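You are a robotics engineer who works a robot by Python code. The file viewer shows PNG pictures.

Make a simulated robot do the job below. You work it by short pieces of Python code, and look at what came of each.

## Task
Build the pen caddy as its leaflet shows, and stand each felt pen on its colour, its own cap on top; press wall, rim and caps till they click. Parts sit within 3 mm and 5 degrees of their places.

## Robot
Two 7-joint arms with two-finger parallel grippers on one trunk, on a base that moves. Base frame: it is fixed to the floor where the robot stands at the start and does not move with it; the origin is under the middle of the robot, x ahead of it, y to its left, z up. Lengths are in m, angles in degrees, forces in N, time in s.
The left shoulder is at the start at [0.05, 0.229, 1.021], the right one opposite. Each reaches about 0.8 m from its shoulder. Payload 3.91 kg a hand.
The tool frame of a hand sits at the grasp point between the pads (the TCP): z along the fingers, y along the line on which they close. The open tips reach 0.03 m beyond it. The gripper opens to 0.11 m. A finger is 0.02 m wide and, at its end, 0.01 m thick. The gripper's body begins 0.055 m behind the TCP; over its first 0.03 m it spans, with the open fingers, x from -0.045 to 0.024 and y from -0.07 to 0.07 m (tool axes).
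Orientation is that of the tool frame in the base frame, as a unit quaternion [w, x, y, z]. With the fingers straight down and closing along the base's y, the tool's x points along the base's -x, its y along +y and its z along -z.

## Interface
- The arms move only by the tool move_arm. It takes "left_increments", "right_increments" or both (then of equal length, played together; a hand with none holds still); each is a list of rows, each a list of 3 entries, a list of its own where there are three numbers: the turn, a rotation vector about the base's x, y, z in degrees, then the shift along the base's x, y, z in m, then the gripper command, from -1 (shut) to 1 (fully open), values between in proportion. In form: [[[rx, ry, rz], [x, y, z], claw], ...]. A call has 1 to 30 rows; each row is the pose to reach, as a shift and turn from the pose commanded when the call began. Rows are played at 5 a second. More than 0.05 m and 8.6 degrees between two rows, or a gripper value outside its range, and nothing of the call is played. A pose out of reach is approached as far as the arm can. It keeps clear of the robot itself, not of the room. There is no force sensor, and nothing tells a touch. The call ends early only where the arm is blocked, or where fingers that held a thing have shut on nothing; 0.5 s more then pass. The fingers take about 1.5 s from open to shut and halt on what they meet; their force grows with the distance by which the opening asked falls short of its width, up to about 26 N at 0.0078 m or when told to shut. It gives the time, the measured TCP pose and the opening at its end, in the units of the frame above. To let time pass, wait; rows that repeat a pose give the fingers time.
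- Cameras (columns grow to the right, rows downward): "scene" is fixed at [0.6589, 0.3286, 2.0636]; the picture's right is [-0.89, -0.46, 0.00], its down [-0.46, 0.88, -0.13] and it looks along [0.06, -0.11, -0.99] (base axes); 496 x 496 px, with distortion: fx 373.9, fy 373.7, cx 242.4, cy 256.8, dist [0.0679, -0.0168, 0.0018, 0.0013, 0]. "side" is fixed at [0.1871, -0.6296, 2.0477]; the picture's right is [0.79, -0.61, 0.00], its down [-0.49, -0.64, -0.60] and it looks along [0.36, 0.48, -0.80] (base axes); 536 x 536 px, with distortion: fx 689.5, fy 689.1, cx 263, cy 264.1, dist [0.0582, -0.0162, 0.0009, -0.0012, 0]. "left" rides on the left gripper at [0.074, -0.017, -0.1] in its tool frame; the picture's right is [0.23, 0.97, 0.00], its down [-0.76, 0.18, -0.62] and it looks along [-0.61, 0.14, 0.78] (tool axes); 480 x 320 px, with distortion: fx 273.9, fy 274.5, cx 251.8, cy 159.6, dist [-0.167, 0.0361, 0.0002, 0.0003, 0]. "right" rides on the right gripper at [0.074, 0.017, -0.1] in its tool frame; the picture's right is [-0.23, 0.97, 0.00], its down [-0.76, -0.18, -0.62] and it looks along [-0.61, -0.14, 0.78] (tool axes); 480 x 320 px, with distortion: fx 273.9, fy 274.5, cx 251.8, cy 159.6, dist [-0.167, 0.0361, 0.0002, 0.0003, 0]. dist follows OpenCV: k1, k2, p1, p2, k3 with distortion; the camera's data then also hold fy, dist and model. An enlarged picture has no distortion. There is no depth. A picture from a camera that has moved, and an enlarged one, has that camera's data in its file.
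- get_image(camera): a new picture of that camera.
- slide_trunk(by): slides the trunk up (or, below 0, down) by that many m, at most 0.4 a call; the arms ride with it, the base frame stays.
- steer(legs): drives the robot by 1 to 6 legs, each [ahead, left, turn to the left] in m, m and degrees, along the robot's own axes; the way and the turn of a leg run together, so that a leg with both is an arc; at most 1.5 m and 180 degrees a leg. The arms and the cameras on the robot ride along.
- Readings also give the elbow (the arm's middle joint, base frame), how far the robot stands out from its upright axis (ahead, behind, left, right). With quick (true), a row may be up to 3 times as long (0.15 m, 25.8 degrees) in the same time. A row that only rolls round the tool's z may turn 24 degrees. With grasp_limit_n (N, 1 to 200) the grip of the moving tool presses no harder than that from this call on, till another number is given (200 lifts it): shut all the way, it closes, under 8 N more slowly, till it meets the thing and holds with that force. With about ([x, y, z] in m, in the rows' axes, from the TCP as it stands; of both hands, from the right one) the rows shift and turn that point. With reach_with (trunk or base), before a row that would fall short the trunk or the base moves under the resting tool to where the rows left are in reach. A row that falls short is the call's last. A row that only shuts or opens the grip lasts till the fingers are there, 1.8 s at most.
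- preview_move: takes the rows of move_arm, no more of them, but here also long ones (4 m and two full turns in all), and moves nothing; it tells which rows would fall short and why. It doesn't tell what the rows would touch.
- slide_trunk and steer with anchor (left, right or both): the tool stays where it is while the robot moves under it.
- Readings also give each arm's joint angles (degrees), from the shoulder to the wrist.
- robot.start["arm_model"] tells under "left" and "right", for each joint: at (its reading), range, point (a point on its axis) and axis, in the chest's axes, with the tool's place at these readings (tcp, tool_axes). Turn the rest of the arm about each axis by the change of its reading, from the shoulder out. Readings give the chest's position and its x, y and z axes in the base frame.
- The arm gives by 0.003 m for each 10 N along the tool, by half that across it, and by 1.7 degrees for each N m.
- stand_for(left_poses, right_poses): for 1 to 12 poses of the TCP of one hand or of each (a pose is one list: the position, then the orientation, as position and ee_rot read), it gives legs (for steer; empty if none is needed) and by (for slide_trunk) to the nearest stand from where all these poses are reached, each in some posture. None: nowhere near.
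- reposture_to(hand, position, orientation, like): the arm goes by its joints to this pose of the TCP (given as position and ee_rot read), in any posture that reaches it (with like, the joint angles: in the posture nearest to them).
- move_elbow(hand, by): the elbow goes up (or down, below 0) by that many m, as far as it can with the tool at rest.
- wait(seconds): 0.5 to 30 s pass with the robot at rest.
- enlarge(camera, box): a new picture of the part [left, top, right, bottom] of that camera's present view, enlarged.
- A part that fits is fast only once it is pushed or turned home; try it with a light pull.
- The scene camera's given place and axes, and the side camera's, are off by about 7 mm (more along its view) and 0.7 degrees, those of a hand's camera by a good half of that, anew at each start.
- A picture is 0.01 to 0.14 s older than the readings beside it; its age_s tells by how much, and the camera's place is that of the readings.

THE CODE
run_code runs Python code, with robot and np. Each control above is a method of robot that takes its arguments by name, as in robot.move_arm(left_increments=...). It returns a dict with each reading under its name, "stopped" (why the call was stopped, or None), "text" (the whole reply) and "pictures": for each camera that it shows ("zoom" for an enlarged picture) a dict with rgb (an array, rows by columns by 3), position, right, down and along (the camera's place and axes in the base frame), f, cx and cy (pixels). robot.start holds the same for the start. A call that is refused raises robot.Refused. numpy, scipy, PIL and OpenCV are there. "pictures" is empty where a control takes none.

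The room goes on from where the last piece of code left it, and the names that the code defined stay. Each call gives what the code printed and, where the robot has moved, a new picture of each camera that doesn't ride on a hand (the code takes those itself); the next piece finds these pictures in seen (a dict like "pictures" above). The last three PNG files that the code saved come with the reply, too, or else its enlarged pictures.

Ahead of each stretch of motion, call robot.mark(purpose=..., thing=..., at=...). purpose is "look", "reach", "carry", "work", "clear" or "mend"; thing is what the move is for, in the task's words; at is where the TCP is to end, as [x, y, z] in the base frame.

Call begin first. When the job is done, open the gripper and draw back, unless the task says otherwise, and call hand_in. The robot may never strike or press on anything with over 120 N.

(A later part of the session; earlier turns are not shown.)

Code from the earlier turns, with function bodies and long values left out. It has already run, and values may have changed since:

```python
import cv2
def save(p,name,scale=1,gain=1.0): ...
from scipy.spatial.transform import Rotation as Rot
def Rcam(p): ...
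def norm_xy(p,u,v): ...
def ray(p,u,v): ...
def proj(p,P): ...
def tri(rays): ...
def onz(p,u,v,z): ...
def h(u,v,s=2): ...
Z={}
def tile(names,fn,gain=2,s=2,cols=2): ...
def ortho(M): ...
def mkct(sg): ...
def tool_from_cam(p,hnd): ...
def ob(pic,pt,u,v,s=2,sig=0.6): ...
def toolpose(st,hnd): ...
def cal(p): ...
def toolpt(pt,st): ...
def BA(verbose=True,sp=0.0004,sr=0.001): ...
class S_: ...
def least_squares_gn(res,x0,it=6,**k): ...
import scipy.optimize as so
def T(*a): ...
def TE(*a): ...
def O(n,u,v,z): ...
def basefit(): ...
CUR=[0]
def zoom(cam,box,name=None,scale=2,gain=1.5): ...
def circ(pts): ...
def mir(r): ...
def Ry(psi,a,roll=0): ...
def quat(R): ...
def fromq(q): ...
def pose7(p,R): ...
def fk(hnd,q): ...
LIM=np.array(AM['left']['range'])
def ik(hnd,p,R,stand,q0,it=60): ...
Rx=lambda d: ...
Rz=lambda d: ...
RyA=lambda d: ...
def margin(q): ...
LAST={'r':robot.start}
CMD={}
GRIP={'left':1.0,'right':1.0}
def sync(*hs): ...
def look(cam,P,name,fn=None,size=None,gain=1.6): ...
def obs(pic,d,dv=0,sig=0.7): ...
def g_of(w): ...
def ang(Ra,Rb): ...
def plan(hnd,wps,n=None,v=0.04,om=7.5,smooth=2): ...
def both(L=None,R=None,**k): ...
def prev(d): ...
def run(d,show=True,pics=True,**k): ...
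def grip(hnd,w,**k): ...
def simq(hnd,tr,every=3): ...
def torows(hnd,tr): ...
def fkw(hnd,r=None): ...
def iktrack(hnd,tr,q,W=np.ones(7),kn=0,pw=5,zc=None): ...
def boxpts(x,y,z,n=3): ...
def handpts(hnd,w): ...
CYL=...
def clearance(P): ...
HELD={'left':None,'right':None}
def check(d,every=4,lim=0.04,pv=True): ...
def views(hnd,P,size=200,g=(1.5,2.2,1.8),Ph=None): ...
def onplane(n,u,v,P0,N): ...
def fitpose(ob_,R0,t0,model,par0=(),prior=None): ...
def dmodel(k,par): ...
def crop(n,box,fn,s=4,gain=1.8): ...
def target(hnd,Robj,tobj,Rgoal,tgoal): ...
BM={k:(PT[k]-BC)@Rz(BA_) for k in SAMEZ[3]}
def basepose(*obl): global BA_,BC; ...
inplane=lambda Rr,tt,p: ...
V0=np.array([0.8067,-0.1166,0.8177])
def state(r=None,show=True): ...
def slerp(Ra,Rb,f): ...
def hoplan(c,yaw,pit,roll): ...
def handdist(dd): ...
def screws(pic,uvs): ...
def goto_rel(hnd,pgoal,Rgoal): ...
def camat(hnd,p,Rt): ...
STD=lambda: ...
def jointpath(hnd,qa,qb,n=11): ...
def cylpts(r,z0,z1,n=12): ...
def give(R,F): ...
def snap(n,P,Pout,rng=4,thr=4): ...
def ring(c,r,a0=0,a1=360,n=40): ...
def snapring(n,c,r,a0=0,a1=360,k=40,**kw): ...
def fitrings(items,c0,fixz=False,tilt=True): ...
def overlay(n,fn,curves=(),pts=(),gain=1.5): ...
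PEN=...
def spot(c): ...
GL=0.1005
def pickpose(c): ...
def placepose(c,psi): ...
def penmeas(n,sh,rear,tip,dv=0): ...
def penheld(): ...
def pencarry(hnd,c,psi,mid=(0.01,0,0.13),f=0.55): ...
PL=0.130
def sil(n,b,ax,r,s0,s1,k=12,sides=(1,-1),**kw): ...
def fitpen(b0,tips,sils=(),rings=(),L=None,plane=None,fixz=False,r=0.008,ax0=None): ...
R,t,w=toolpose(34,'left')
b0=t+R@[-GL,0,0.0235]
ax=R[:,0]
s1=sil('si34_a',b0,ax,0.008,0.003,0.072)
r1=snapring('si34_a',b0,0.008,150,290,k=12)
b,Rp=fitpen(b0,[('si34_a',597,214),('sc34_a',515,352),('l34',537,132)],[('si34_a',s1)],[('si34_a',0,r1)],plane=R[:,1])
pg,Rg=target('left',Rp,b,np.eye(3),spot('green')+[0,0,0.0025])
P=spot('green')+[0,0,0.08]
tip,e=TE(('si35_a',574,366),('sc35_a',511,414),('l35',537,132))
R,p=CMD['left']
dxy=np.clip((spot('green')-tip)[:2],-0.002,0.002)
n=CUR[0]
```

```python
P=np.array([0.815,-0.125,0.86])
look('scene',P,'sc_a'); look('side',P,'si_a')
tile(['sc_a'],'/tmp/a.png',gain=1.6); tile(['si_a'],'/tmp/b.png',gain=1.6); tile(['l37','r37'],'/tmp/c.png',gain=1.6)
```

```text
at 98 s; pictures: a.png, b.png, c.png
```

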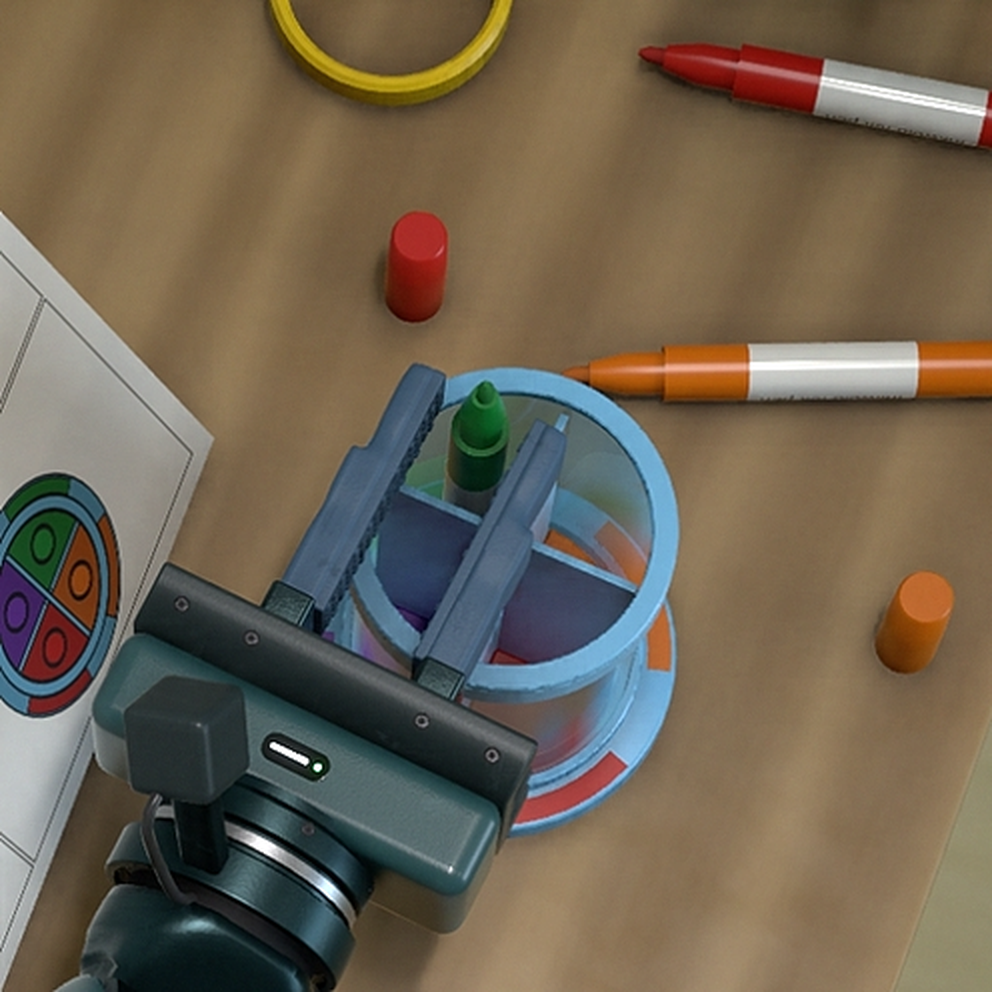

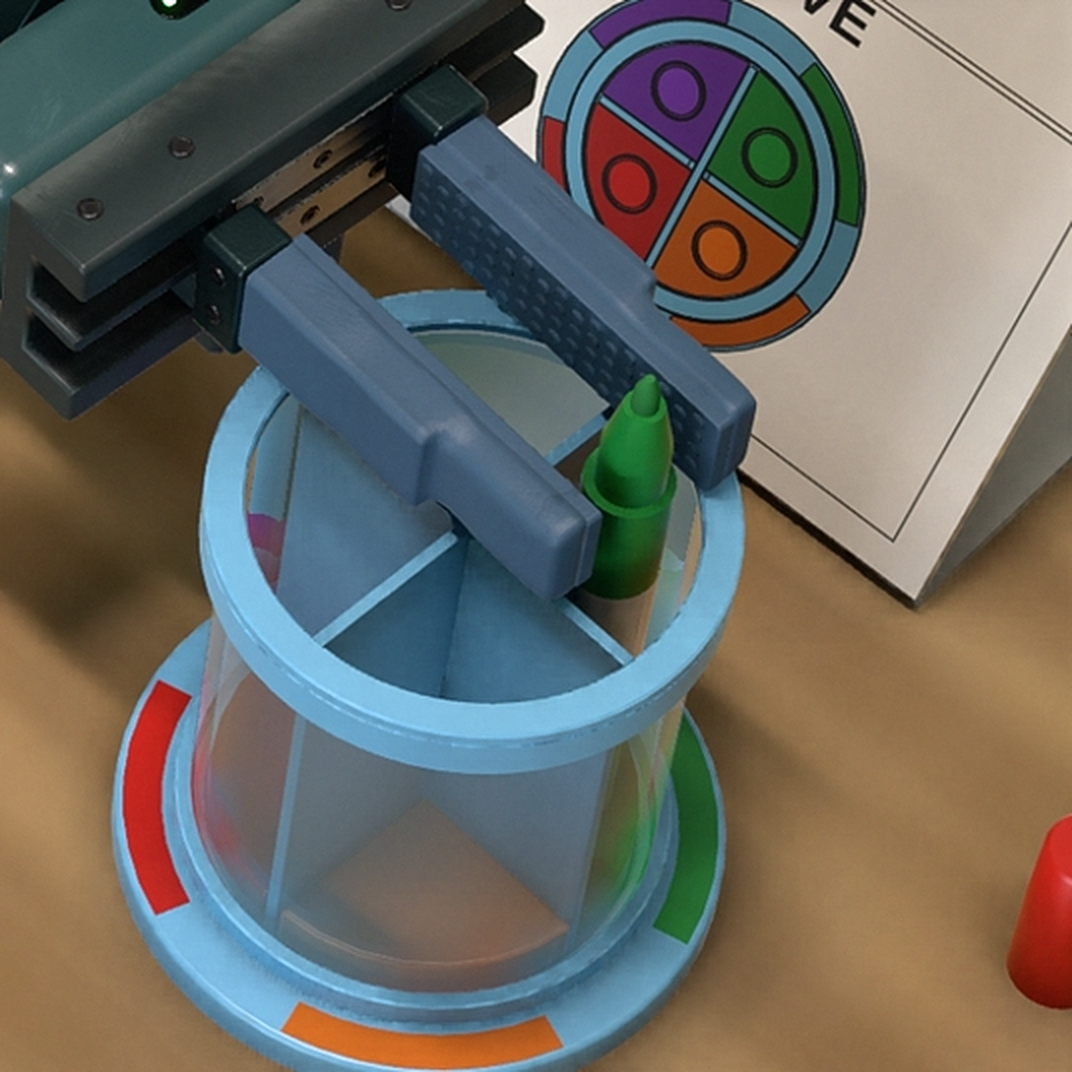

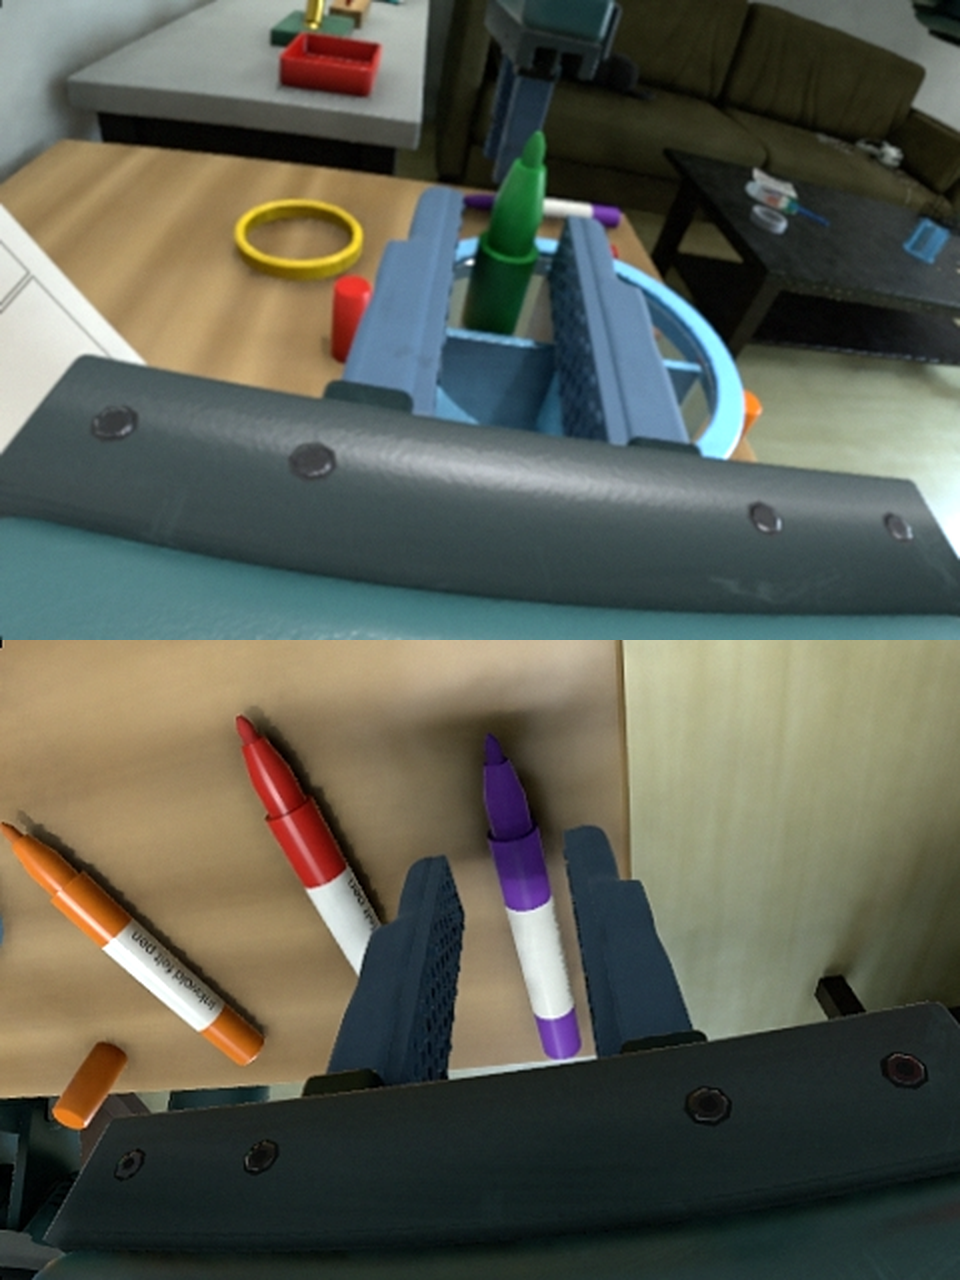

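```python
print(TE(('sc_a',486,383),('si_a',649,378),('l37',538,132)), spot('green'))
print(LIM.T)
HELD['left']=None
GL=0.1015; TA=5; GZ=0.0225
def pickpose(c):
    a,b=PEN[c]; u=(b-a)*[1,1,0]; u/=np.linalg.norm(u); R=Ry(np.degrees(np.arctan2(u[1],u[0])),-TA); p=a+GL*u; p[2]=0.7685; return p-0.0232*R[:,2],R
def placepose(c,psi):
    R=Ry(psi,90-TA); return spot(c)+[0,0,GL]-0.0232*R[:,2],R
R,p=CMD['left']
pk,RK=pickpose('purple'); print(pk); pk,RK=goto_rel('right',pk,RK)
d=both(L=[(p+[0,0.003,0.005],R,None,0.25),(p+[0,0.03,0.012],R,None,0.5),(np.array([0.82,0.09,0.905]),R,0.03)],R=[(pk+[0,0,0.012],RK,0.028,0.3),(pk,RK,0.028,0.12)],smooth=1)
check(d,every=2)
qk=iktrack('right',d['right'],LAST['r']['right_joint angles'])[-1][0]
sv=(dict(CMD),dict(GRIP)); CMD['right']=(RK,pk)
for psi in(10,18,25):
    pp,RP=placepose('purple',psi)
    w=[(pk+[0,0,0.07],RK,None,0.8),((pk+pp)/2+[0.01,0,0.13],slerp(RK,RP,0.55),None),(pp+[0,-0.04,0.118],RP,None),(pp+[0,0,0.112],RP,None,0.7),(pp+[0,0,0.095],RP,None,0.4),(pp,RP,None)]
    dd=both(R=w,smooth=1)
    print(psi)
    for i,(q,e,pts) in enumerate(iktrack('right',dd['right'],qk)):
        if i%3==0 or i==len(dd['right'])-1: print('  ',i,np.round(q),round(e,3),pts[3].round(3))
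    CMD['right']=sv[0]['right']; prev(dd); CMD['right']=(RK,pk)
CMD['right']=sv[0]['right']
```

```text
(array([ 0.8254, -0.1337,  0.9087]), array([0.3, 0.3, 0.2])) [ 0.8256 -0.1333  0.778 ]
[[ -66.  -23. -147.    2. -164. -115. -172.]
 [ 170.  147.  147.  144.  164.  115.  172.]]
[ 0.8171 -0.3802  0.7916]
left {('hand', 'caddy'): (0.0039, 0)}
   0 [ 0.8258 -0.1041  0.8811] [  73.   25.  -94.   95. -134.  -11.   27.] 0.0 el [0.773 0.377 0.937]
   2 [ 0.8252 -0.0664  0.8897] [  75.   32.  -96.  101. -134.  -12.   28.] 0.0 el [0.768 0.413 0.951]
   4 [0.823  0.0013 0.8966] [  80.   44. -102.  109. -136.  -18.   32.] 0.0 el [0.749 0.472 0.977]
   6 [0.8208 0.0678 0.9029] [  87.   55. -110.  114. -141.  -25.   37.] 0.0 el [0.718 0.522 1.005]
   7 [0.82  0.09  0.905] [  90.   59. -113.  115. -144.  -28.   40.] 0.0 el [0.705 0.537 1.013]
right {('hand', 'table'): (0.0013, 7)}
   0 [ 0.8148 -0.3806  0.8218] [ 87.  56. -87.  76. -92.  91.  -3.] 0.0 el [ 0.518 -0.403  1.013]
   2 [ 0.8163 -0.3804  0.8084] [ 86.  54. -88.  73. -92.  92.  -4.] 0.0 el [ 0.529 -0.397  1.009]
   4 [ 0.8168 -0.3803  0.7996] [ 85.  53. -89.  72. -92.  92.  -4.] 0.0 el [ 0.533 -0.395  1.006]
   6 [ 0.8168 -0.3803  0.794 ] [ 85.  53. -89.  72. -92.  91.  -4.] 0.0 el [ 0.534 -0.395  1.004]
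   7 [ 0.8168 -0.3803  0.7921] [ 85.  53. -89.  72. -92.  91.  -4.] 0.0 el [ 0.534 -0.395  1.003]
8 rows; every row is in reach
10
   0 [ 87.  53. -88.  72. -92.  93.  -4.] 0.0 [ 0.533 -0.395  1.01 ]
   3 [ 92.  57. -84.  82. -90.  94.   2.] 0.0 [ 0.511 -0.406  1.03 ]
   6 [ 92.  66. -79. 104. -93.  78.  15.] 0.0 [ 0.468 -0.422  1.031]
   9 [  91.   71.  -76.  121. -105.   62.   31.] 0.0 [ 0.441 -0.428  1.028]
   12 [  84.   73.  -75.  135. -137.   49.   57.] 0.0 [ 0.429 -0.43   1.015]
   15 [  72.   65.  -72.  143. -164.   56.   78.] 0.048 [ 0.468 -0.419  0.981]
   18 [  50.   57.  -64.  144. -164.   60.   74.] 0.139 [ 0.475 -0.4    0.914]
   20 [  19.   48.  -43.  141. -164.   52.   58.] 0.181 [ 0.426 -0.363  0.829]
21 rows; right hand would fall short: row 18, 19 (row 18: joint 4, 5 at its end (1 is at the shoulder); short by 0.018 m and 0.0 degrees; another posture of the arm reaches the last pose; with reach_with the robot looks for a place from which the rows are in reach)
18
   0 [ 87.  53. -88.  72. -92.  93.  -4.] 0.0 [ 0.533 -0.395  1.01 ]
   3 [ 92.  57. -84.  82. -89.  94.   1.] 0.0 [ 0.511 -0.406  1.03 ]
   6 [ 92.  66. -78. 102. -90.  78.  11.] 0.0 [ 0.467 -0.422  1.03 ]
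   9 [ 90.  72. -75. 118. -98.  59.  23.] 0.0 [ 0.436 -0.429  1.026]
   12 [  83.   76.  -74.  132. -126.   40.   46.] 0.0 [ 0.414 -0.432  1.015]
   15 [  69.   70.  -69.  140. -164.   40.   73.] 0.019 [ 0.441 -0.426  0.984]
   18 [  40.   60.  -52.  140. -164.   44.   66.] 0.092 [ 0.447 -0.405  0.907]
   20 [  10.   43.  -29.  135. -164.   36.   38.] 0.068 [ 0.399 -0.343  0.803]
21 rows; every row is in reach
25
   0 [ 87.  53. -88.  72. -92.  93.  -4.] 0.0 [ 0.533 -0.395  1.01 ]
   3 [ 92.  57. -84.  82. -89.  94.  -0.] 0.0 [ 0.511 -0.406  1.03 ]
   6 [ 91.  66. -78. 101. -88.  78.   8.] 0.0 [ 0.467 -0.422  1.029]
   9 [ 89.  72. -74. 116. -92.  58.  16.] 0.0 [ 0.433 -0.43   1.025]
   12 [  82.   77.  -74.  129. -113.   34.   32.] 0.0 [ 0.407 -0.433  1.015]
   15 [  67.   73.  -66.  136. -159.   28.   66.] 0.0 [ 0.425 -0.429  0.986]
   18 [  41.   64.  -52.  137. -164.   31.   63.] 0.055 [ 0.433 -0.413  0.921]
   20 [  16.   53.  -33.  132. -164.   25.   41.] 0.028 [ 0.402 -0.374  0.84 ]
21 rows; every row is in reach
at 98 s; pictures: scene, side
```

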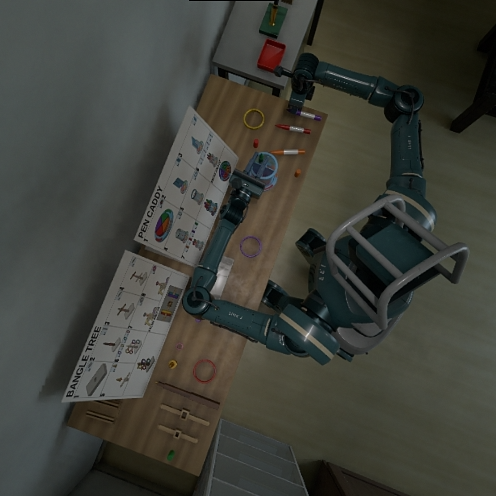

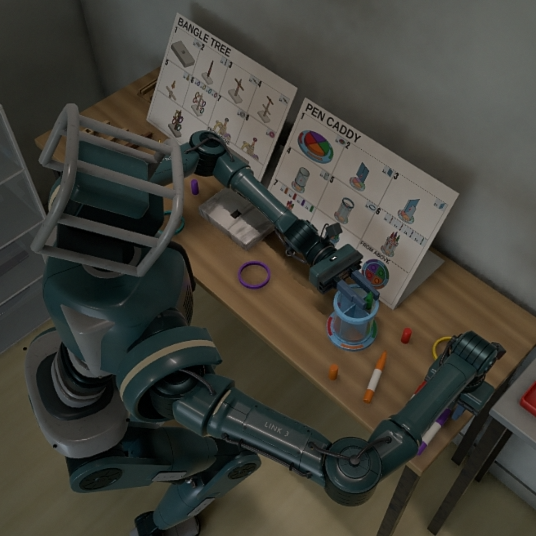

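```python
d0=d
def iktrack(hnd,tr,q,zc=None,mg=2,st=None):
    st=st or STD(); Rb=Rz(st[2]); o=np.array([st[0],st[1],zc or st[3]]); q=np.array(q,float); out=[]
    for p,R,g in tr:
        p=Rb.T@(p-o); R=Rb.T@R
        for k in range(6):
            Rt,t,pts,axs=fk(hnd,q); e=np.r_[p-t,0.3*cv2.Rodrigues(R@Rt.T)[0].ravel()]*(0.5 if k==0 else 1)
            J=np.vstack([np.cross(axs,t-pts).T,0.3*axs.T])
            lo=np.minimum(np.radians(LIM[:,0]+mg-q),0)-1e-9; hi=np.maximum(np.radians(LIM[:,1]-mg-q),0)+1e-9
            dq=J.T@np.linalg.solve(J@J.T+1e-5*np.eye(6),e)
            if (dq<lo).any() or (dq>hi).any():
                dq=so.lsq_linear(np.vstack([J,0.003*np.eye(7)]),np.r_[e,np.zeros(7)],bounds=(np.maximum(lo,-.3),np.minimum(hi,.3)),method='bvls').x
            q=q+np.degrees(dq)
        out.append((q.copy(),np.linalg.norm(e),pts@Rb.T+o))
    return out
CMD['right']=(RK,pk)
for psi,zc in((18,None),(18,0.95),(18,1.12),(18,1.2)):
    pp,RP=placepose('purple',psi)
    w=[(pk+[0,0,0.07],RK,None,0.8),((pk+pp)/2+[0.01,0,0.13],slerp(RK,RP,0.55),None),(pp+[0,-0.04,0.118],RP,None),(pp+[0,0,0.112],RP,None,0.7),(pp+[0,0,0.095],RP,None,0.4),(pp,RP,None,0.5),(pp-0.02*RP[:,2],RP,None,0.5)]
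    dd=both(R=w,smooth=1)
    print(psi,zc)
    for i,(q,e,pts) in enumerate(iktrack('right',dd['right'],qk,zc=zc)):
        if i>11 and i%2==0 or i==len(dd['right'])-1: print('  ',i,dd['right'][i][0][2].round(3),np.round(q),round(e,3),pts[3].round(3))
CMD['right']=sv[0]['right']
print(LAST['r']['trunk travel left (down, up)'])
```

```text
18 None
   12 0.987 [  82.   76.  -74.  133. -131.   39.   49.] 0.0 [ 0.414 -0.432  1.014]
   14 0.997 [  68.   72.  -66.  139. -162.   38.   70.] 0.0 [ 0.428 -0.429  0.987]
   16 0.984 [  38.   55.  -38.  141. -162.   48.   51.] 0.0 [ 0.458 -0.39   0.882]
   18 0.949 [  20.   42.  -25.  140. -162.   48.   34.] 0.0 [ 0.438 -0.342  0.808]
   20 0.91 [   9.   35.  -20.  137. -162.   43.   22.] 0.0 [ 0.406 -0.304  0.77 ]
   22 0.885 [   2.   34.  -18.  137. -162.   38.   18.] 0.0 [ 0.377 -0.292  0.761]
   23 0.883 [  -0.   35.  -17.  138. -162.   37.   18.] 0.0 [ 0.365 -0.296  0.764]
18 0.95
   12 0.987 [  92.   73.  -70.  130. -114.   47.   41.] 0.0 [ 0.428 -0.43   0.961]
   14 0.997 [  86.   71.  -68.  137. -141.   42.   61.] 0.0 [ 0.439 -0.429  0.948]
   16 0.984 [  82.   65.  -68.  140. -153.   48.   69.] 0.0 [ 0.472 -0.421  0.936]
   18 0.949 [  71.   64.  -65.  141. -162.   48.   70.] 0.0 [ 0.471 -0.418  0.907]
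   20 0.91 [  35.   52.  -36.  141. -162.   50.   48.] 0.0 [ 0.46  -0.382  0.797]
   22 0.885 [  21.   46.  -26.  142. -162.   48.   38.] 0.0 [ 0.433 -0.357  0.751]
   23 0.883 [  17.   44.  -21.  142. -159.   48.   32.] 0.006 [ 0.423 -0.348  0.74 ]
18 1.12
   12 0.987 [  63.   75.  -76.  132. -160.   31.   64.] 0.0 [ 0.41  -0.43   1.079]
   14 0.997 [  11.   51.  -22.  135. -162.   34.   35.] 0.0 [ 0.389 -0.365  0.925]
   16 0.984 [   5.   34.  -19.  135. -162.   38.   19.] 0.0 [ 0.388 -0.295  0.861]
   18 0.949 [  -1.   30.  -19.  132. -162.   32.   12.] 0.0 [ 0.367 -0.273  0.848]
   20 0.91 [  -5.   29.  -20.  127. -162.   25.    8.] 0.0 [ 0.35  -0.263  0.845]
   22 0.885 [  -8.   29.  -19.  125. -162.   19.    7.] 0.0 [ 0.332 -0.262  0.847]
   23 0.883 [ -11.   30.  -19.  126. -162.   18.    7.] 0.0 [ 0.322 -0.265  0.851]
18 1.2
   12 0.987 [  16.   62.  -37.  126. -162.   28.   44.] 0.0 [ 0.385 -0.398  1.055]
   14 0.997 [  -2.   41.  -19.  127. -162.   23.   20.] 0.0 [ 0.353 -0.319  0.961]
   16 0.984 [  -5.   30.  -20.  126. -162.   23.    9.] 0.0 [ 0.347 -0.267  0.927]
   18 0.949 [  -7.   28.  -21.  121. -162.   17.    6.] 0.0 [ 0.339 -0.257  0.923]
   20 0.91 [  -8.   28.  -23.  114. -162.    9.    4.] 0.0 [ 0.335 -0.254  0.922]
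   22 0.885 [ -10.   28.  -24.  111. -162.    4.    3.] 0.0 [ 0.325 -0.255  0.925]
   23 0.883 [ -12.   29.  -23.  112. -162.    3.    3.] 0.0 [ 0.316 -0.257  0.928]
[-0.241, 0.262]
at 98 s; pictures: none, as the robot has not moved
```

```python
robot.mark(purpose='reach',thing='purple felt pen (left hand draws back from the green pen)',at=[float(a) for a in pk])
r=run(d0)
n=CUR[0]
look('right',PEN['purple'][0]*0.3+PEN['purple'][1]*0.7,f'r{n}_a',size=220); tile([f'r{n}',f'r{n}_a'],'a.png',gain=1.6)
look('left',np.array([0.815,-0.12,0.84]),f'l{n}_a',size=260); tile([f'l{n}',f'l{n}_a'],'b.png',gain=1.4)
look('side',V0+[0,0,0.01],f'si{n}_a','c.png',gain=1.8); look('scene',V0,f'sc{n}_a')
```

```text
38 left [0.8188 0.0899 0.9044] w 0.0287 q [  89.   59. -112.  116. -145.  -27.   41.] el [0.7031, 0.5357, 1.0099]
    vs cmd mm: fk [-1.3 -0.3 -0.8] cam [-1.7  0.3 -0.7] read [-0.5  0.2  0.3] deg [0.07 0.17 0.08]
38 right [ 0.8171 -0.3805  0.7915] w 0.0294 q [ 84.  53. -89.  72. -92.  91.  -4.] el [0.5352, -0.3933, 1.0024]
    vs cmd mm: fk [-0.4 -0.3 -0.5] cam [ 0.6 -1.1 -1.1] read [ 2.   0.8 -0.4] deg [-0.04 -0.16  0.17]
stopped None chest [0.3833, 0.1108, 1.0213] [-0.241, 0.262]
at 100 s; pictures: scene, side, a.png, b.png, c.png
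```

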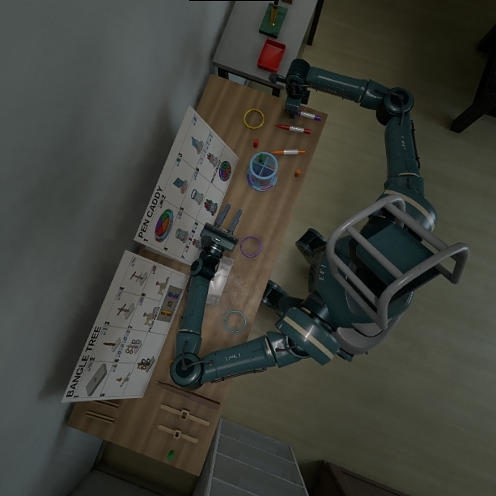

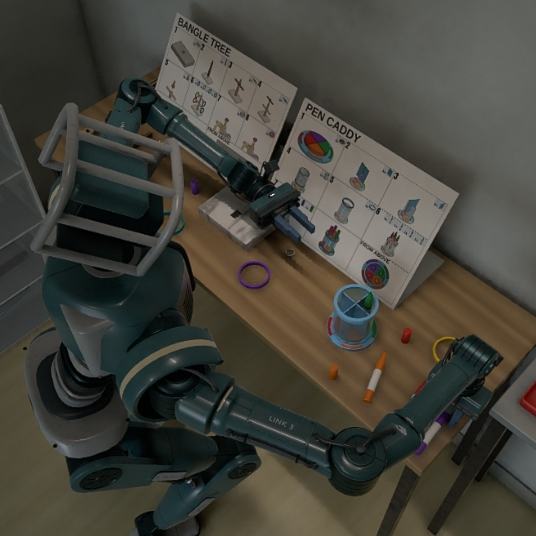

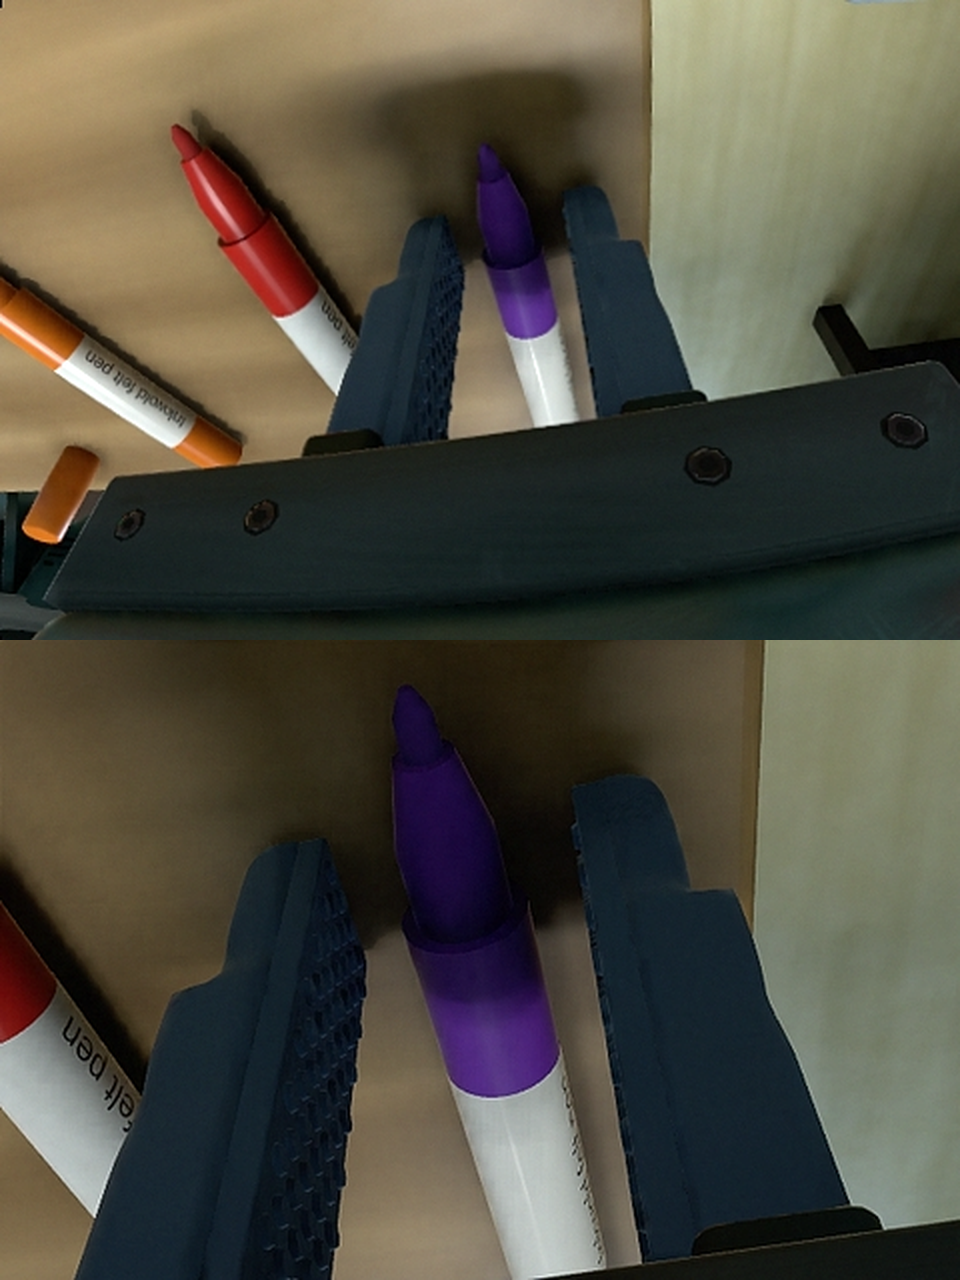

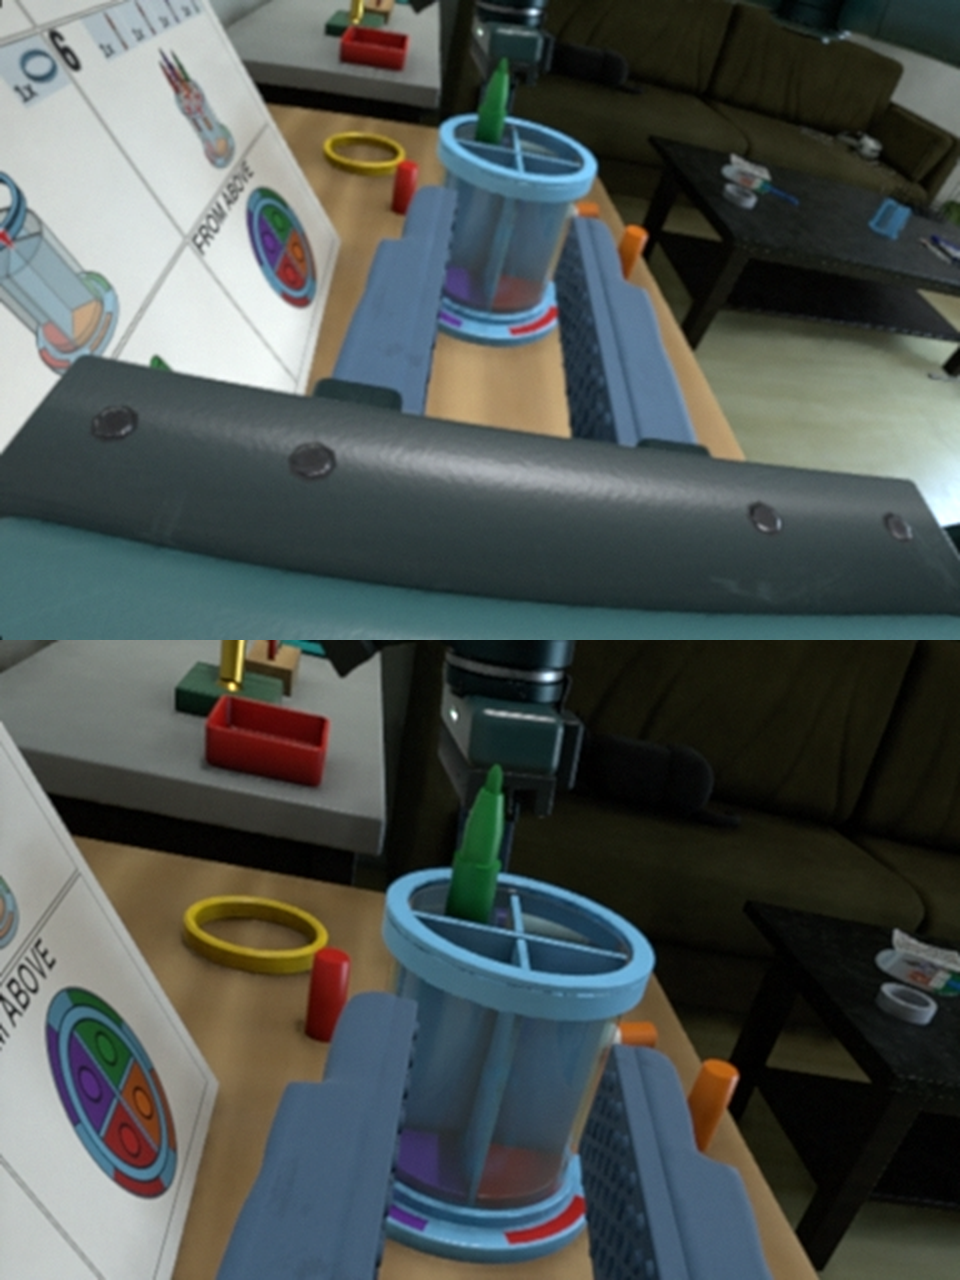

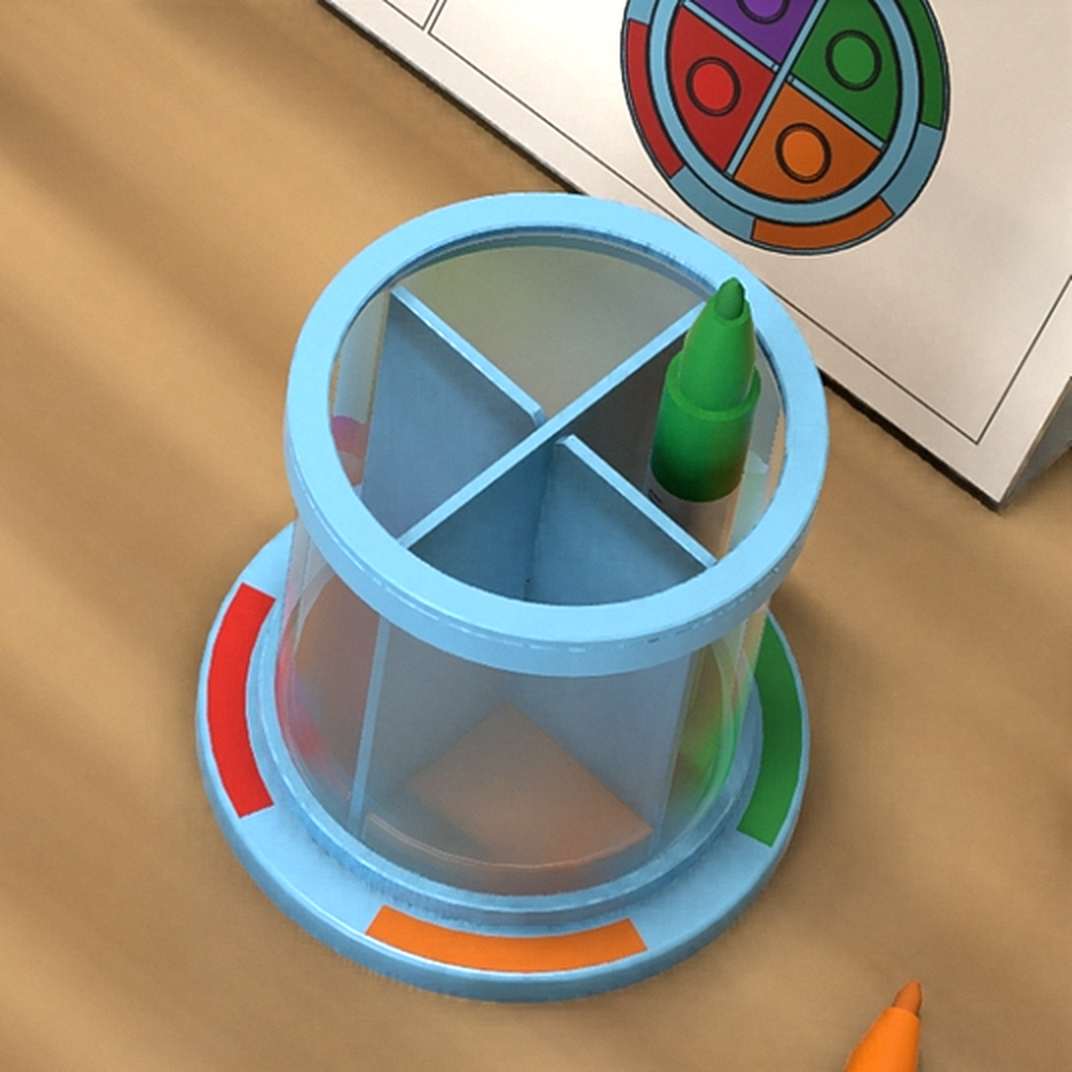

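```python
a,b=penmeas('r38_a',[(402,925),(529,902)],[(449,1078),(561,1058)],(405,687),dv=640)
R,t,w=toolpose(38,'right'); print(R.T@(a-t),R.T@(b-t), PEN['purple'])
print(BM)
look('right',PEN['red'][0]*0.3+PEN['red'][1]*0.7,'r38_b',size=260); tile(['r38_b'],'a.png',gain=1.6)
tile(['sc38_a'],'b.png',gain=2.2)
look('side',(PEN['orange'][0]+PEN['orange'][1])/2,'si38_b','c.png',gain=1.8)
```

```text
dia 0.0161 0.0161 shoulder [ 0.8139 -0.3811  0.768 ] label end -0.0274 tip 0.0304 yaw 11.13 10.93
[-0.1014 -0.0008  0.0322] [0.029  0.     0.0211] (array([ 0.7156, -0.4005,  0.7685]), array([ 0.8442, -0.3748,  0.7685]))
{'g_o1': array([ 0.051 , -0.0158,  0.    ]), 'g_o2': array([ 0.0157, -0.051 , -0.    ]), 'g_i1': array([ 0.0446, -0.0138,  0.    ]), 'g_i2': array([ 0.0138, -0.0445, -0.    ]), 'o_o1': array([-0.0159, -0.0509, -0.    ]), 'o_o2': array([-0.0509, -0.0158,  0.0001]), 'o_i1': array([-0.0138, -0.0447, -0.    ]), 'o_i2': array([-0.0445, -0.0138, -0.    ]), 'r_o1': array([-0.0511,  0.016 , -0.0001]), 'r_o2': array([-0.0157,  0.0509, -0.    ]), 'r_i1': array([-0.0447,  0.0138, -0.0001]), 'r_i2': array([-0.0138,  0.0446,  0.0001]), 'p_o1': array([0.0157, 0.051 , 0.0001]), 'p_o2': array([0.051 , 0.0158, 0.    ]), 'p_i1': array([ 0.0139,  0.0445, -0.    ]), 'p_i2': array([ 0.0445,  0.0138, -0.0001])}
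at 100 s; pictures: a.png, b.png, c.png
```

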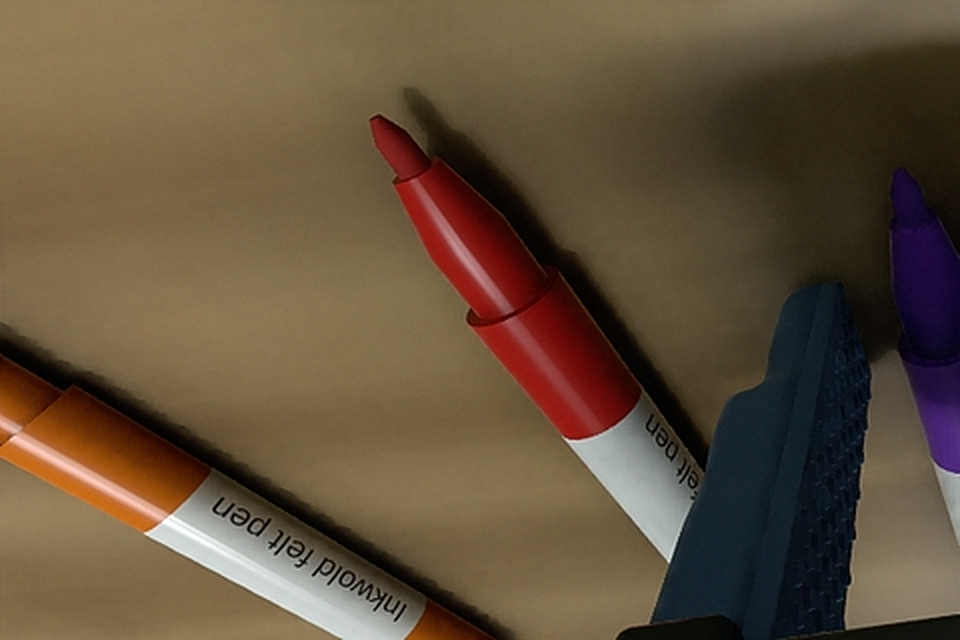

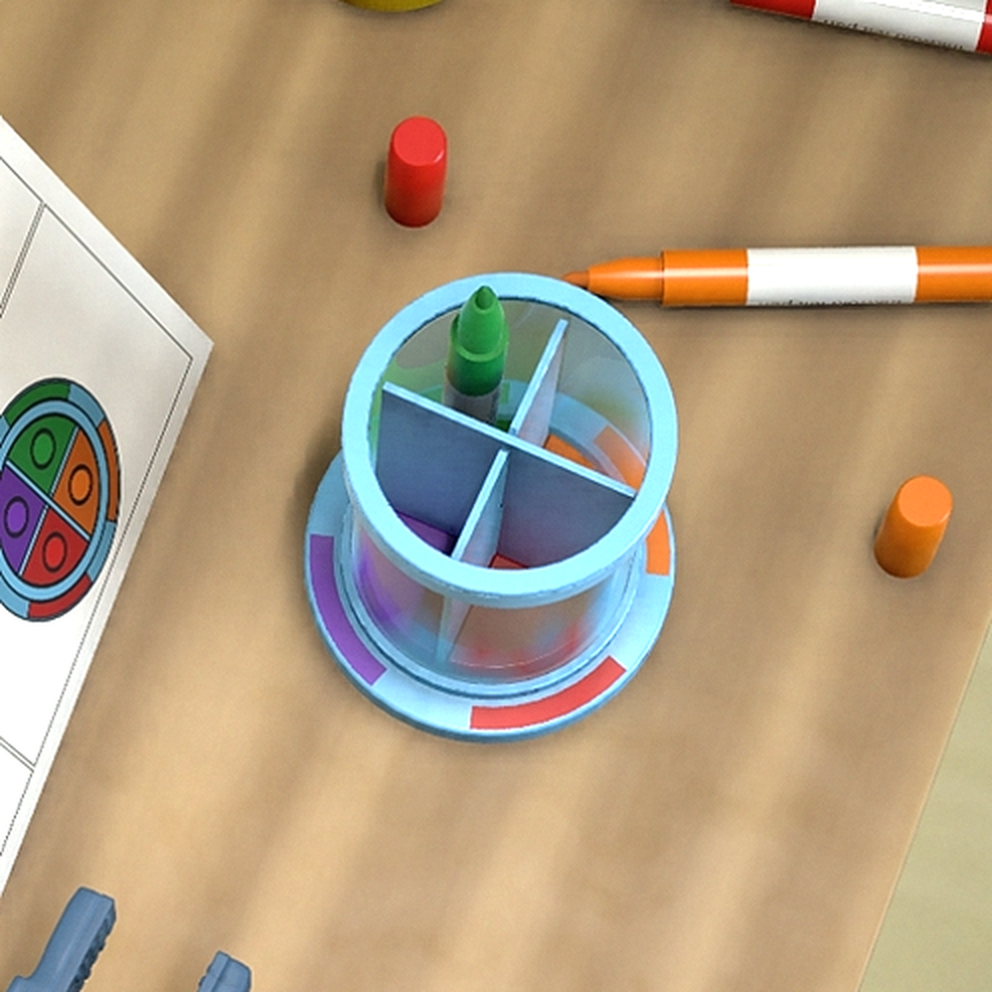

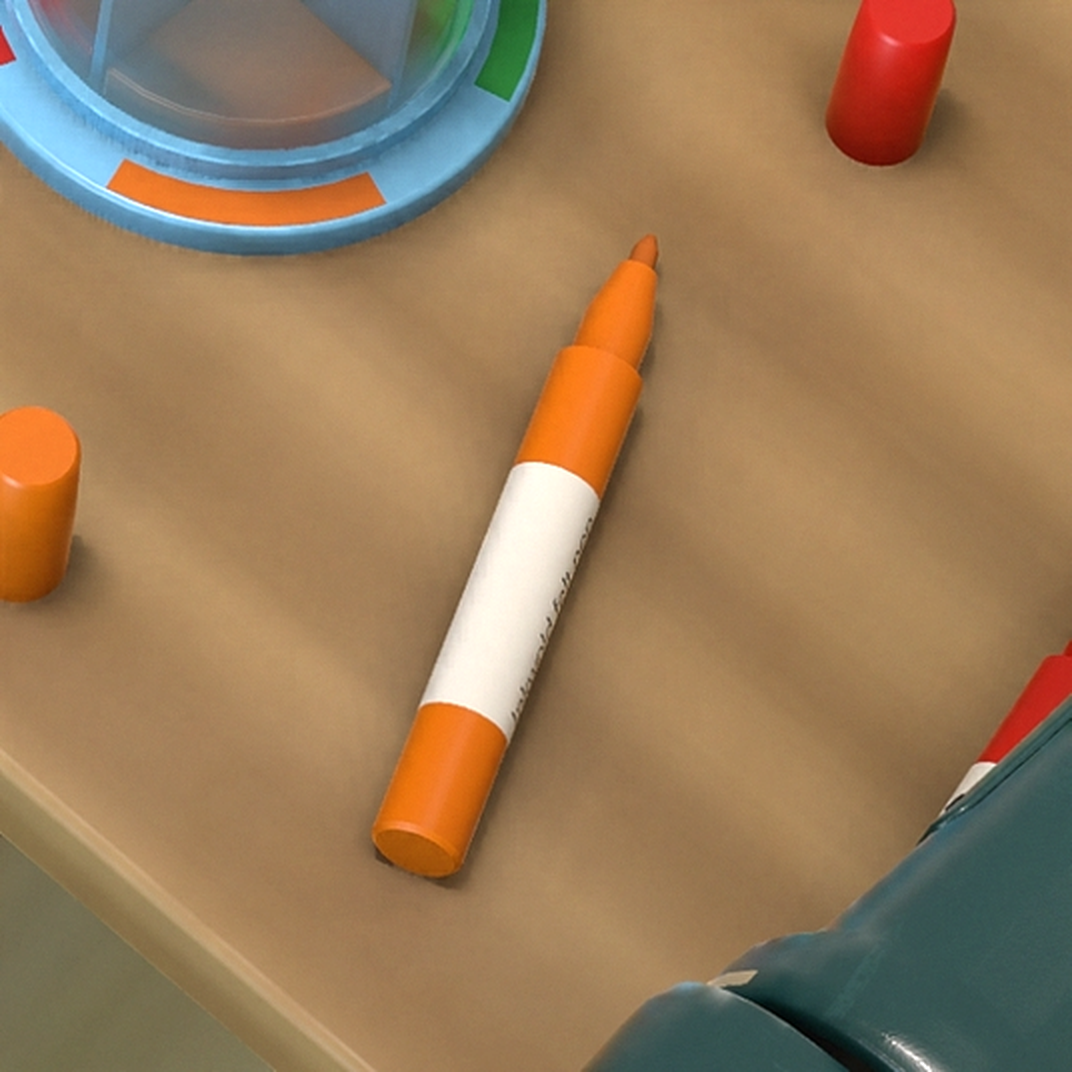

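```python
print(PEN['red']); PEN['red']=penmeas('r38_b',[(467,319),(558,269)],[(564,438),(642,389)],(374,116)); print(PEN['red'])
print(PEN['orange']); print(penmeas('si38_b',[(559,352),(643,381)],[(419,707),(507,741)],(651,236)))
basepose(('si38_a',{'r_o2':(247,583),'r_i2':(275,600),'r_o1':(240,817),'r_i1':(273,805),'o_o2':(366,934),'o_i2':(384,905),'o_o1':(646,948),'o_i1':(629,919),'g_o2':(770,847),'g_i2':(737,829)}),('sc38_a',{'p_o2':(310,535),'p_i2':(333,536),'p_o1':(374,683),'p_i1':(386,668),'r_o2':(471,728),'r_i2':(471,708),'r_o1':(626,670),'r_i1':(611,656),'o_o2':(669,575),'o_i2':(647,573)}))
print(TE(('si38_a',733,280),('sc38_a',485,288)),spot('green'))
r=grip('right',0.0,show='right')
HELD['right']=penheld(); CYL['gpen']=(0.8254,-0.1337,0.008,0.909)
def pencarry(hnd,c,psi,mid=(0.01,0,0.13),f=0.55,hz=0.118,off=(0,-0.04)):
    R,p=CMD[hnd]; pp,RP=placepose(c,psi); pp,RP=goto_rel(hnd,pp,RP)
    w=[(p+[0,0,0.07],R,None,0.8),((p+pp)/2+mid,slerp(R,RP,f),None),(pp+[off[0],off[1],hz],RP,None),(pp+[0,0,hz-0.004],RP,None,0.6),(pp+[0,0,0.097],RP,None,0.4)]
    return both(R=w,smooth=1),pp,RP
def penheld(): return cylpts(0.008,-GL,0.03,8)@Ry(0,90-TA)+[0,0,0.0232]
HELD['right']=penheld()
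dd,pp,RP=pencarry('right','purple',19,mid=(0.01,-0.01,0.16),hz=0.152,off=(0,-0.05))
check(dd,every=2)
n=CUR[0]; look('right',PEN['purple'][0]*0.3+PEN['purple'][1]*0.7,f'r{n}_a',size=220); tile([f'r{n}_a'],'a.png',gain=1.9)
```

```text
(array([ 0.7283, -0.3399,  0.7685]), array([ 0.8526, -0.3037,  0.7678]))
dia 0.02 0.0208 shoulder [ 0.8244 -0.3121  0.768 ] label end -0.0266 tip 0.0301 yaw 15.4 15.12
(array([ 0.7275, -0.3388,  0.768 ]), array([ 0.8533, -0.304 ,  0.768 ]))
(array([ 0.7118, -0.2645,  0.7685]), array([ 0.8269, -0.2026,  0.7678]))
dia 0.0153 0.0158 shoulder [ 0.8015 -0.2162  0.768 ] label end -0.0754 tip 0.0286 yaw 28.46 28.43
(array([ 0.7131, -0.2641,  0.768 ]), array([ 0.8266, -0.2026,  0.768 ]))
base [ 0.8069 -0.1168  0.7678] 3.44 max res 1.6
(array([ 0.8256, -0.1335,  0.9083]), array([0.3, 0.3])) [ 0.8251 -0.133   0.778 ]
39 right [ 0.8171 -0.3809  0.7915] w 0.0146 q [ 84.  53. -89.  72. -92.  91.  -4.] el [0.5352, -0.3933, 1.0024]
    vs cmd mm: fk [-0.4 -0.8 -0.5] cam [ 0.6 -1.1 -1.1] read [ 2.   0.7 -0.5] deg [-0.04 -0.16  0.11]
stopped None chest [0.3833, 0.1109, 1.0213] [-0.241, 0.262]
right {('hand', 'table'): (0.0208, 0), ('held', 'table'): (0.0205, 0), ('held', 'gpen'): (0.0181, 14), ('held', 'caddy'): (0.0095, 20)}
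   0 [ 0.8168 -0.3803  0.8116] [ 86.  53. -88.  72. -92.  93.  -4.] 0.0 el [ 0.533 -0.395  1.01 ]
   2 [ 0.8169 -0.3721  0.8651] [ 91.  55. -86.  76. -90.  97.  -2.] 0.0 el [ 0.525 -0.4    1.027]
   4 [ 0.8175 -0.338   0.907 ] [ 93.  61. -81.  89. -88.  90.   4.] 0.0 el [ 0.494 -0.413  1.033]
   6 [ 0.8181 -0.3005  0.9468] [ 93.  66. -77. 101. -88.  80.  10.] 0.0 el [ 0.466 -0.422  1.035]
   8 [ 0.8183 -0.2631  0.985 ] [ 93.  70. -73. 111. -91.  68.  16.] 0.0 el [ 0.445 -0.427  1.034]
   10 [ 0.8141 -0.2272  1.0069] [ 91.  74. -72. 121. -99.  54.  25.] 0.0 el [ 0.424 -0.431  1.029]
   12 [ 0.8076 -0.1921  1.0203] [  87.   77.  -72.  131. -118.   40.   40.] 0.0 el [ 0.41  -0.433  1.022]
   14 [ 0.8019 -0.1557  1.0317] [  79.   75.  -69.  137. -148.   35.   63.] 0.0 el [ 0.418 -0.432  1.009]
   16 [ 0.8009 -0.1154  1.0279] [  76.   67.  -68.  140. -159.   43.   70.] 0.0 el [ 0.457 -0.424  0.995]
   18 [ 0.8009 -0.1056  1.0025] [  54.   61.  -52.  141. -162.   47.   62.] 0.0 el [ 0.466 -0.41   0.936]
   20 [ 0.8009 -0.1056  0.9792] [  37.   54.  -38.  141. -162.   47.   50.] 0.0 el [ 0.456 -0.389  0.879]
21 rows; every row is in reach
at 100 s; pictures: scene, side, a.png
```

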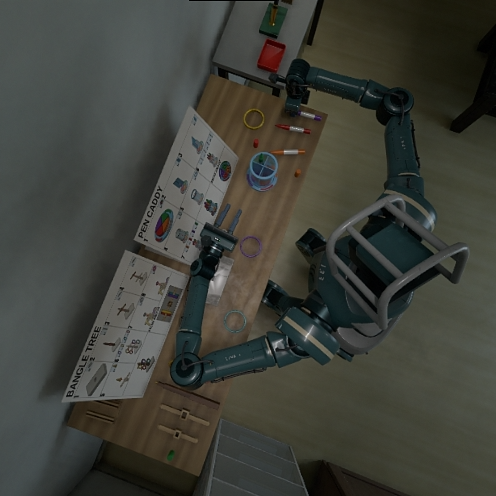

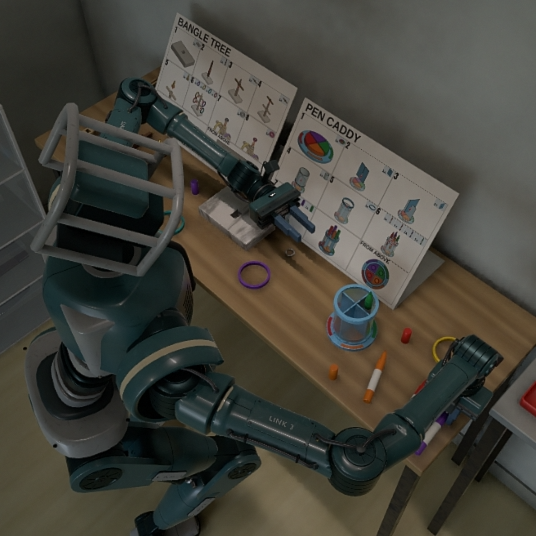

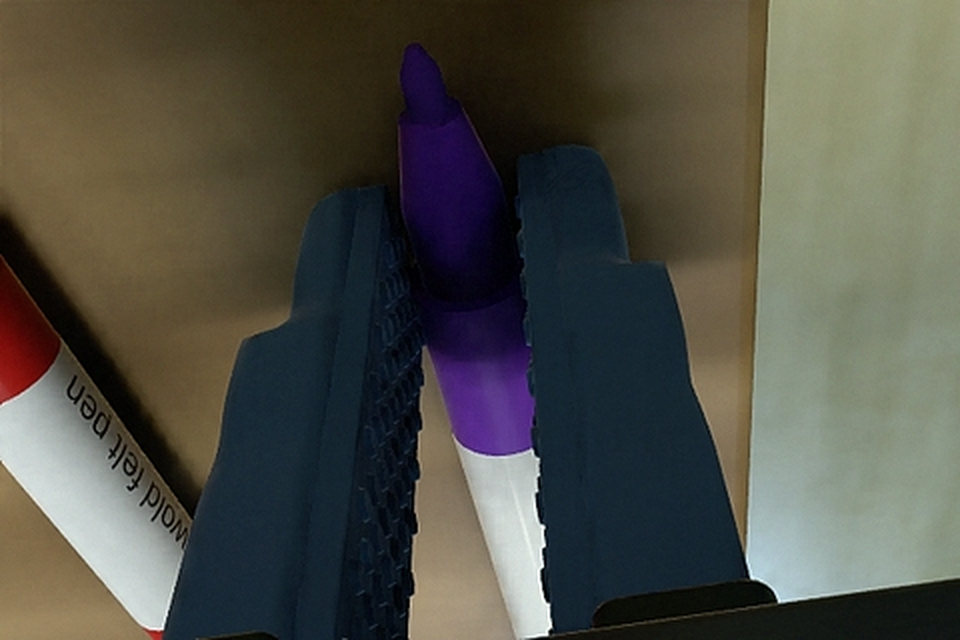

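```python
def pencarry(hnd,c,psi,mid=(0.01,0,0.13),f=0.55,hz=0.118,off=(0,-0.04)):
    R,p=CMD[hnd]; pp,RP=placepose(c,psi); pp,RP=goto_rel(hnd,pp,RP)
    w=[(p+[0,0,0.07],R,None,0.8),((p+pp)/2+mid,slerp(R,RP,f),None),(pp+[off[0],off[1],hz],RP,None),(pp+[0,0,hz-0.004],RP,None,0.5),(pp+[0,0,0.099],RP,None,0.3)]
    return both(R=w,smooth=1),pp,RP
dd,pp,RP=pencarry('right','purple',19,mid=(0.01,-0.01,0.16),hz=0.153,off=(-0.005,-0.05))
robot.mark(purpose='carry',thing='purple felt pen',at=[float(a) for a in pp])
r=run(dd,show=True)
def pviews(P,Pl=None,gs=(1.5,2.2,1.8),sl=200,sr=260):
    n=CUR[0]
    look('left',P if Pl is None else Pl,f'l{n}_a',size=sl); look('right',P,f'r{n}_a',size=sr); tile([f'l{n}_a',f'r{n}_a'],'a.png',gain=gs[0])
    look('scene',P,f'sc{n}_a','b.png',gain=gs[1]); look('side',P,f'si{n}_a','c.png',gain=gs[2])
pviews(spot('purple')+[0,0,0.15],sr=400)
```

```text
40 left [0.8188 0.0899 0.9049] w 0.0287 q [  89.   59. -112.  116. -145.  -27.   41.] el [0.7069, 0.5419, 1.0103]
    vs cmd mm: fk [-1.2 -0.3 -0.3] cam [-2.   0.3 -0.3] read [-0.7  0.1  0.7] deg [0.08 0.11 0.1 ]
40 right [ 0.8015 -0.1053  0.981 ] w 0.0145 q [  42.   58.  -43.  140. -164.   46.   56.] el [0.4593, -0.4008, 0.8978]
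    vs cmd mm: fk [0.2 0.2 0. ] cam [ 1.9  0.5 -0.6] read [0.4 0.1 0. ] deg [ 0.08 -0.    0.12]
stopped None chest [0.3832, 0.1109, 1.0212] [-0.241, 0.262]
at 105 s; pictures: scene, side, a.png, b.png, c.png
```

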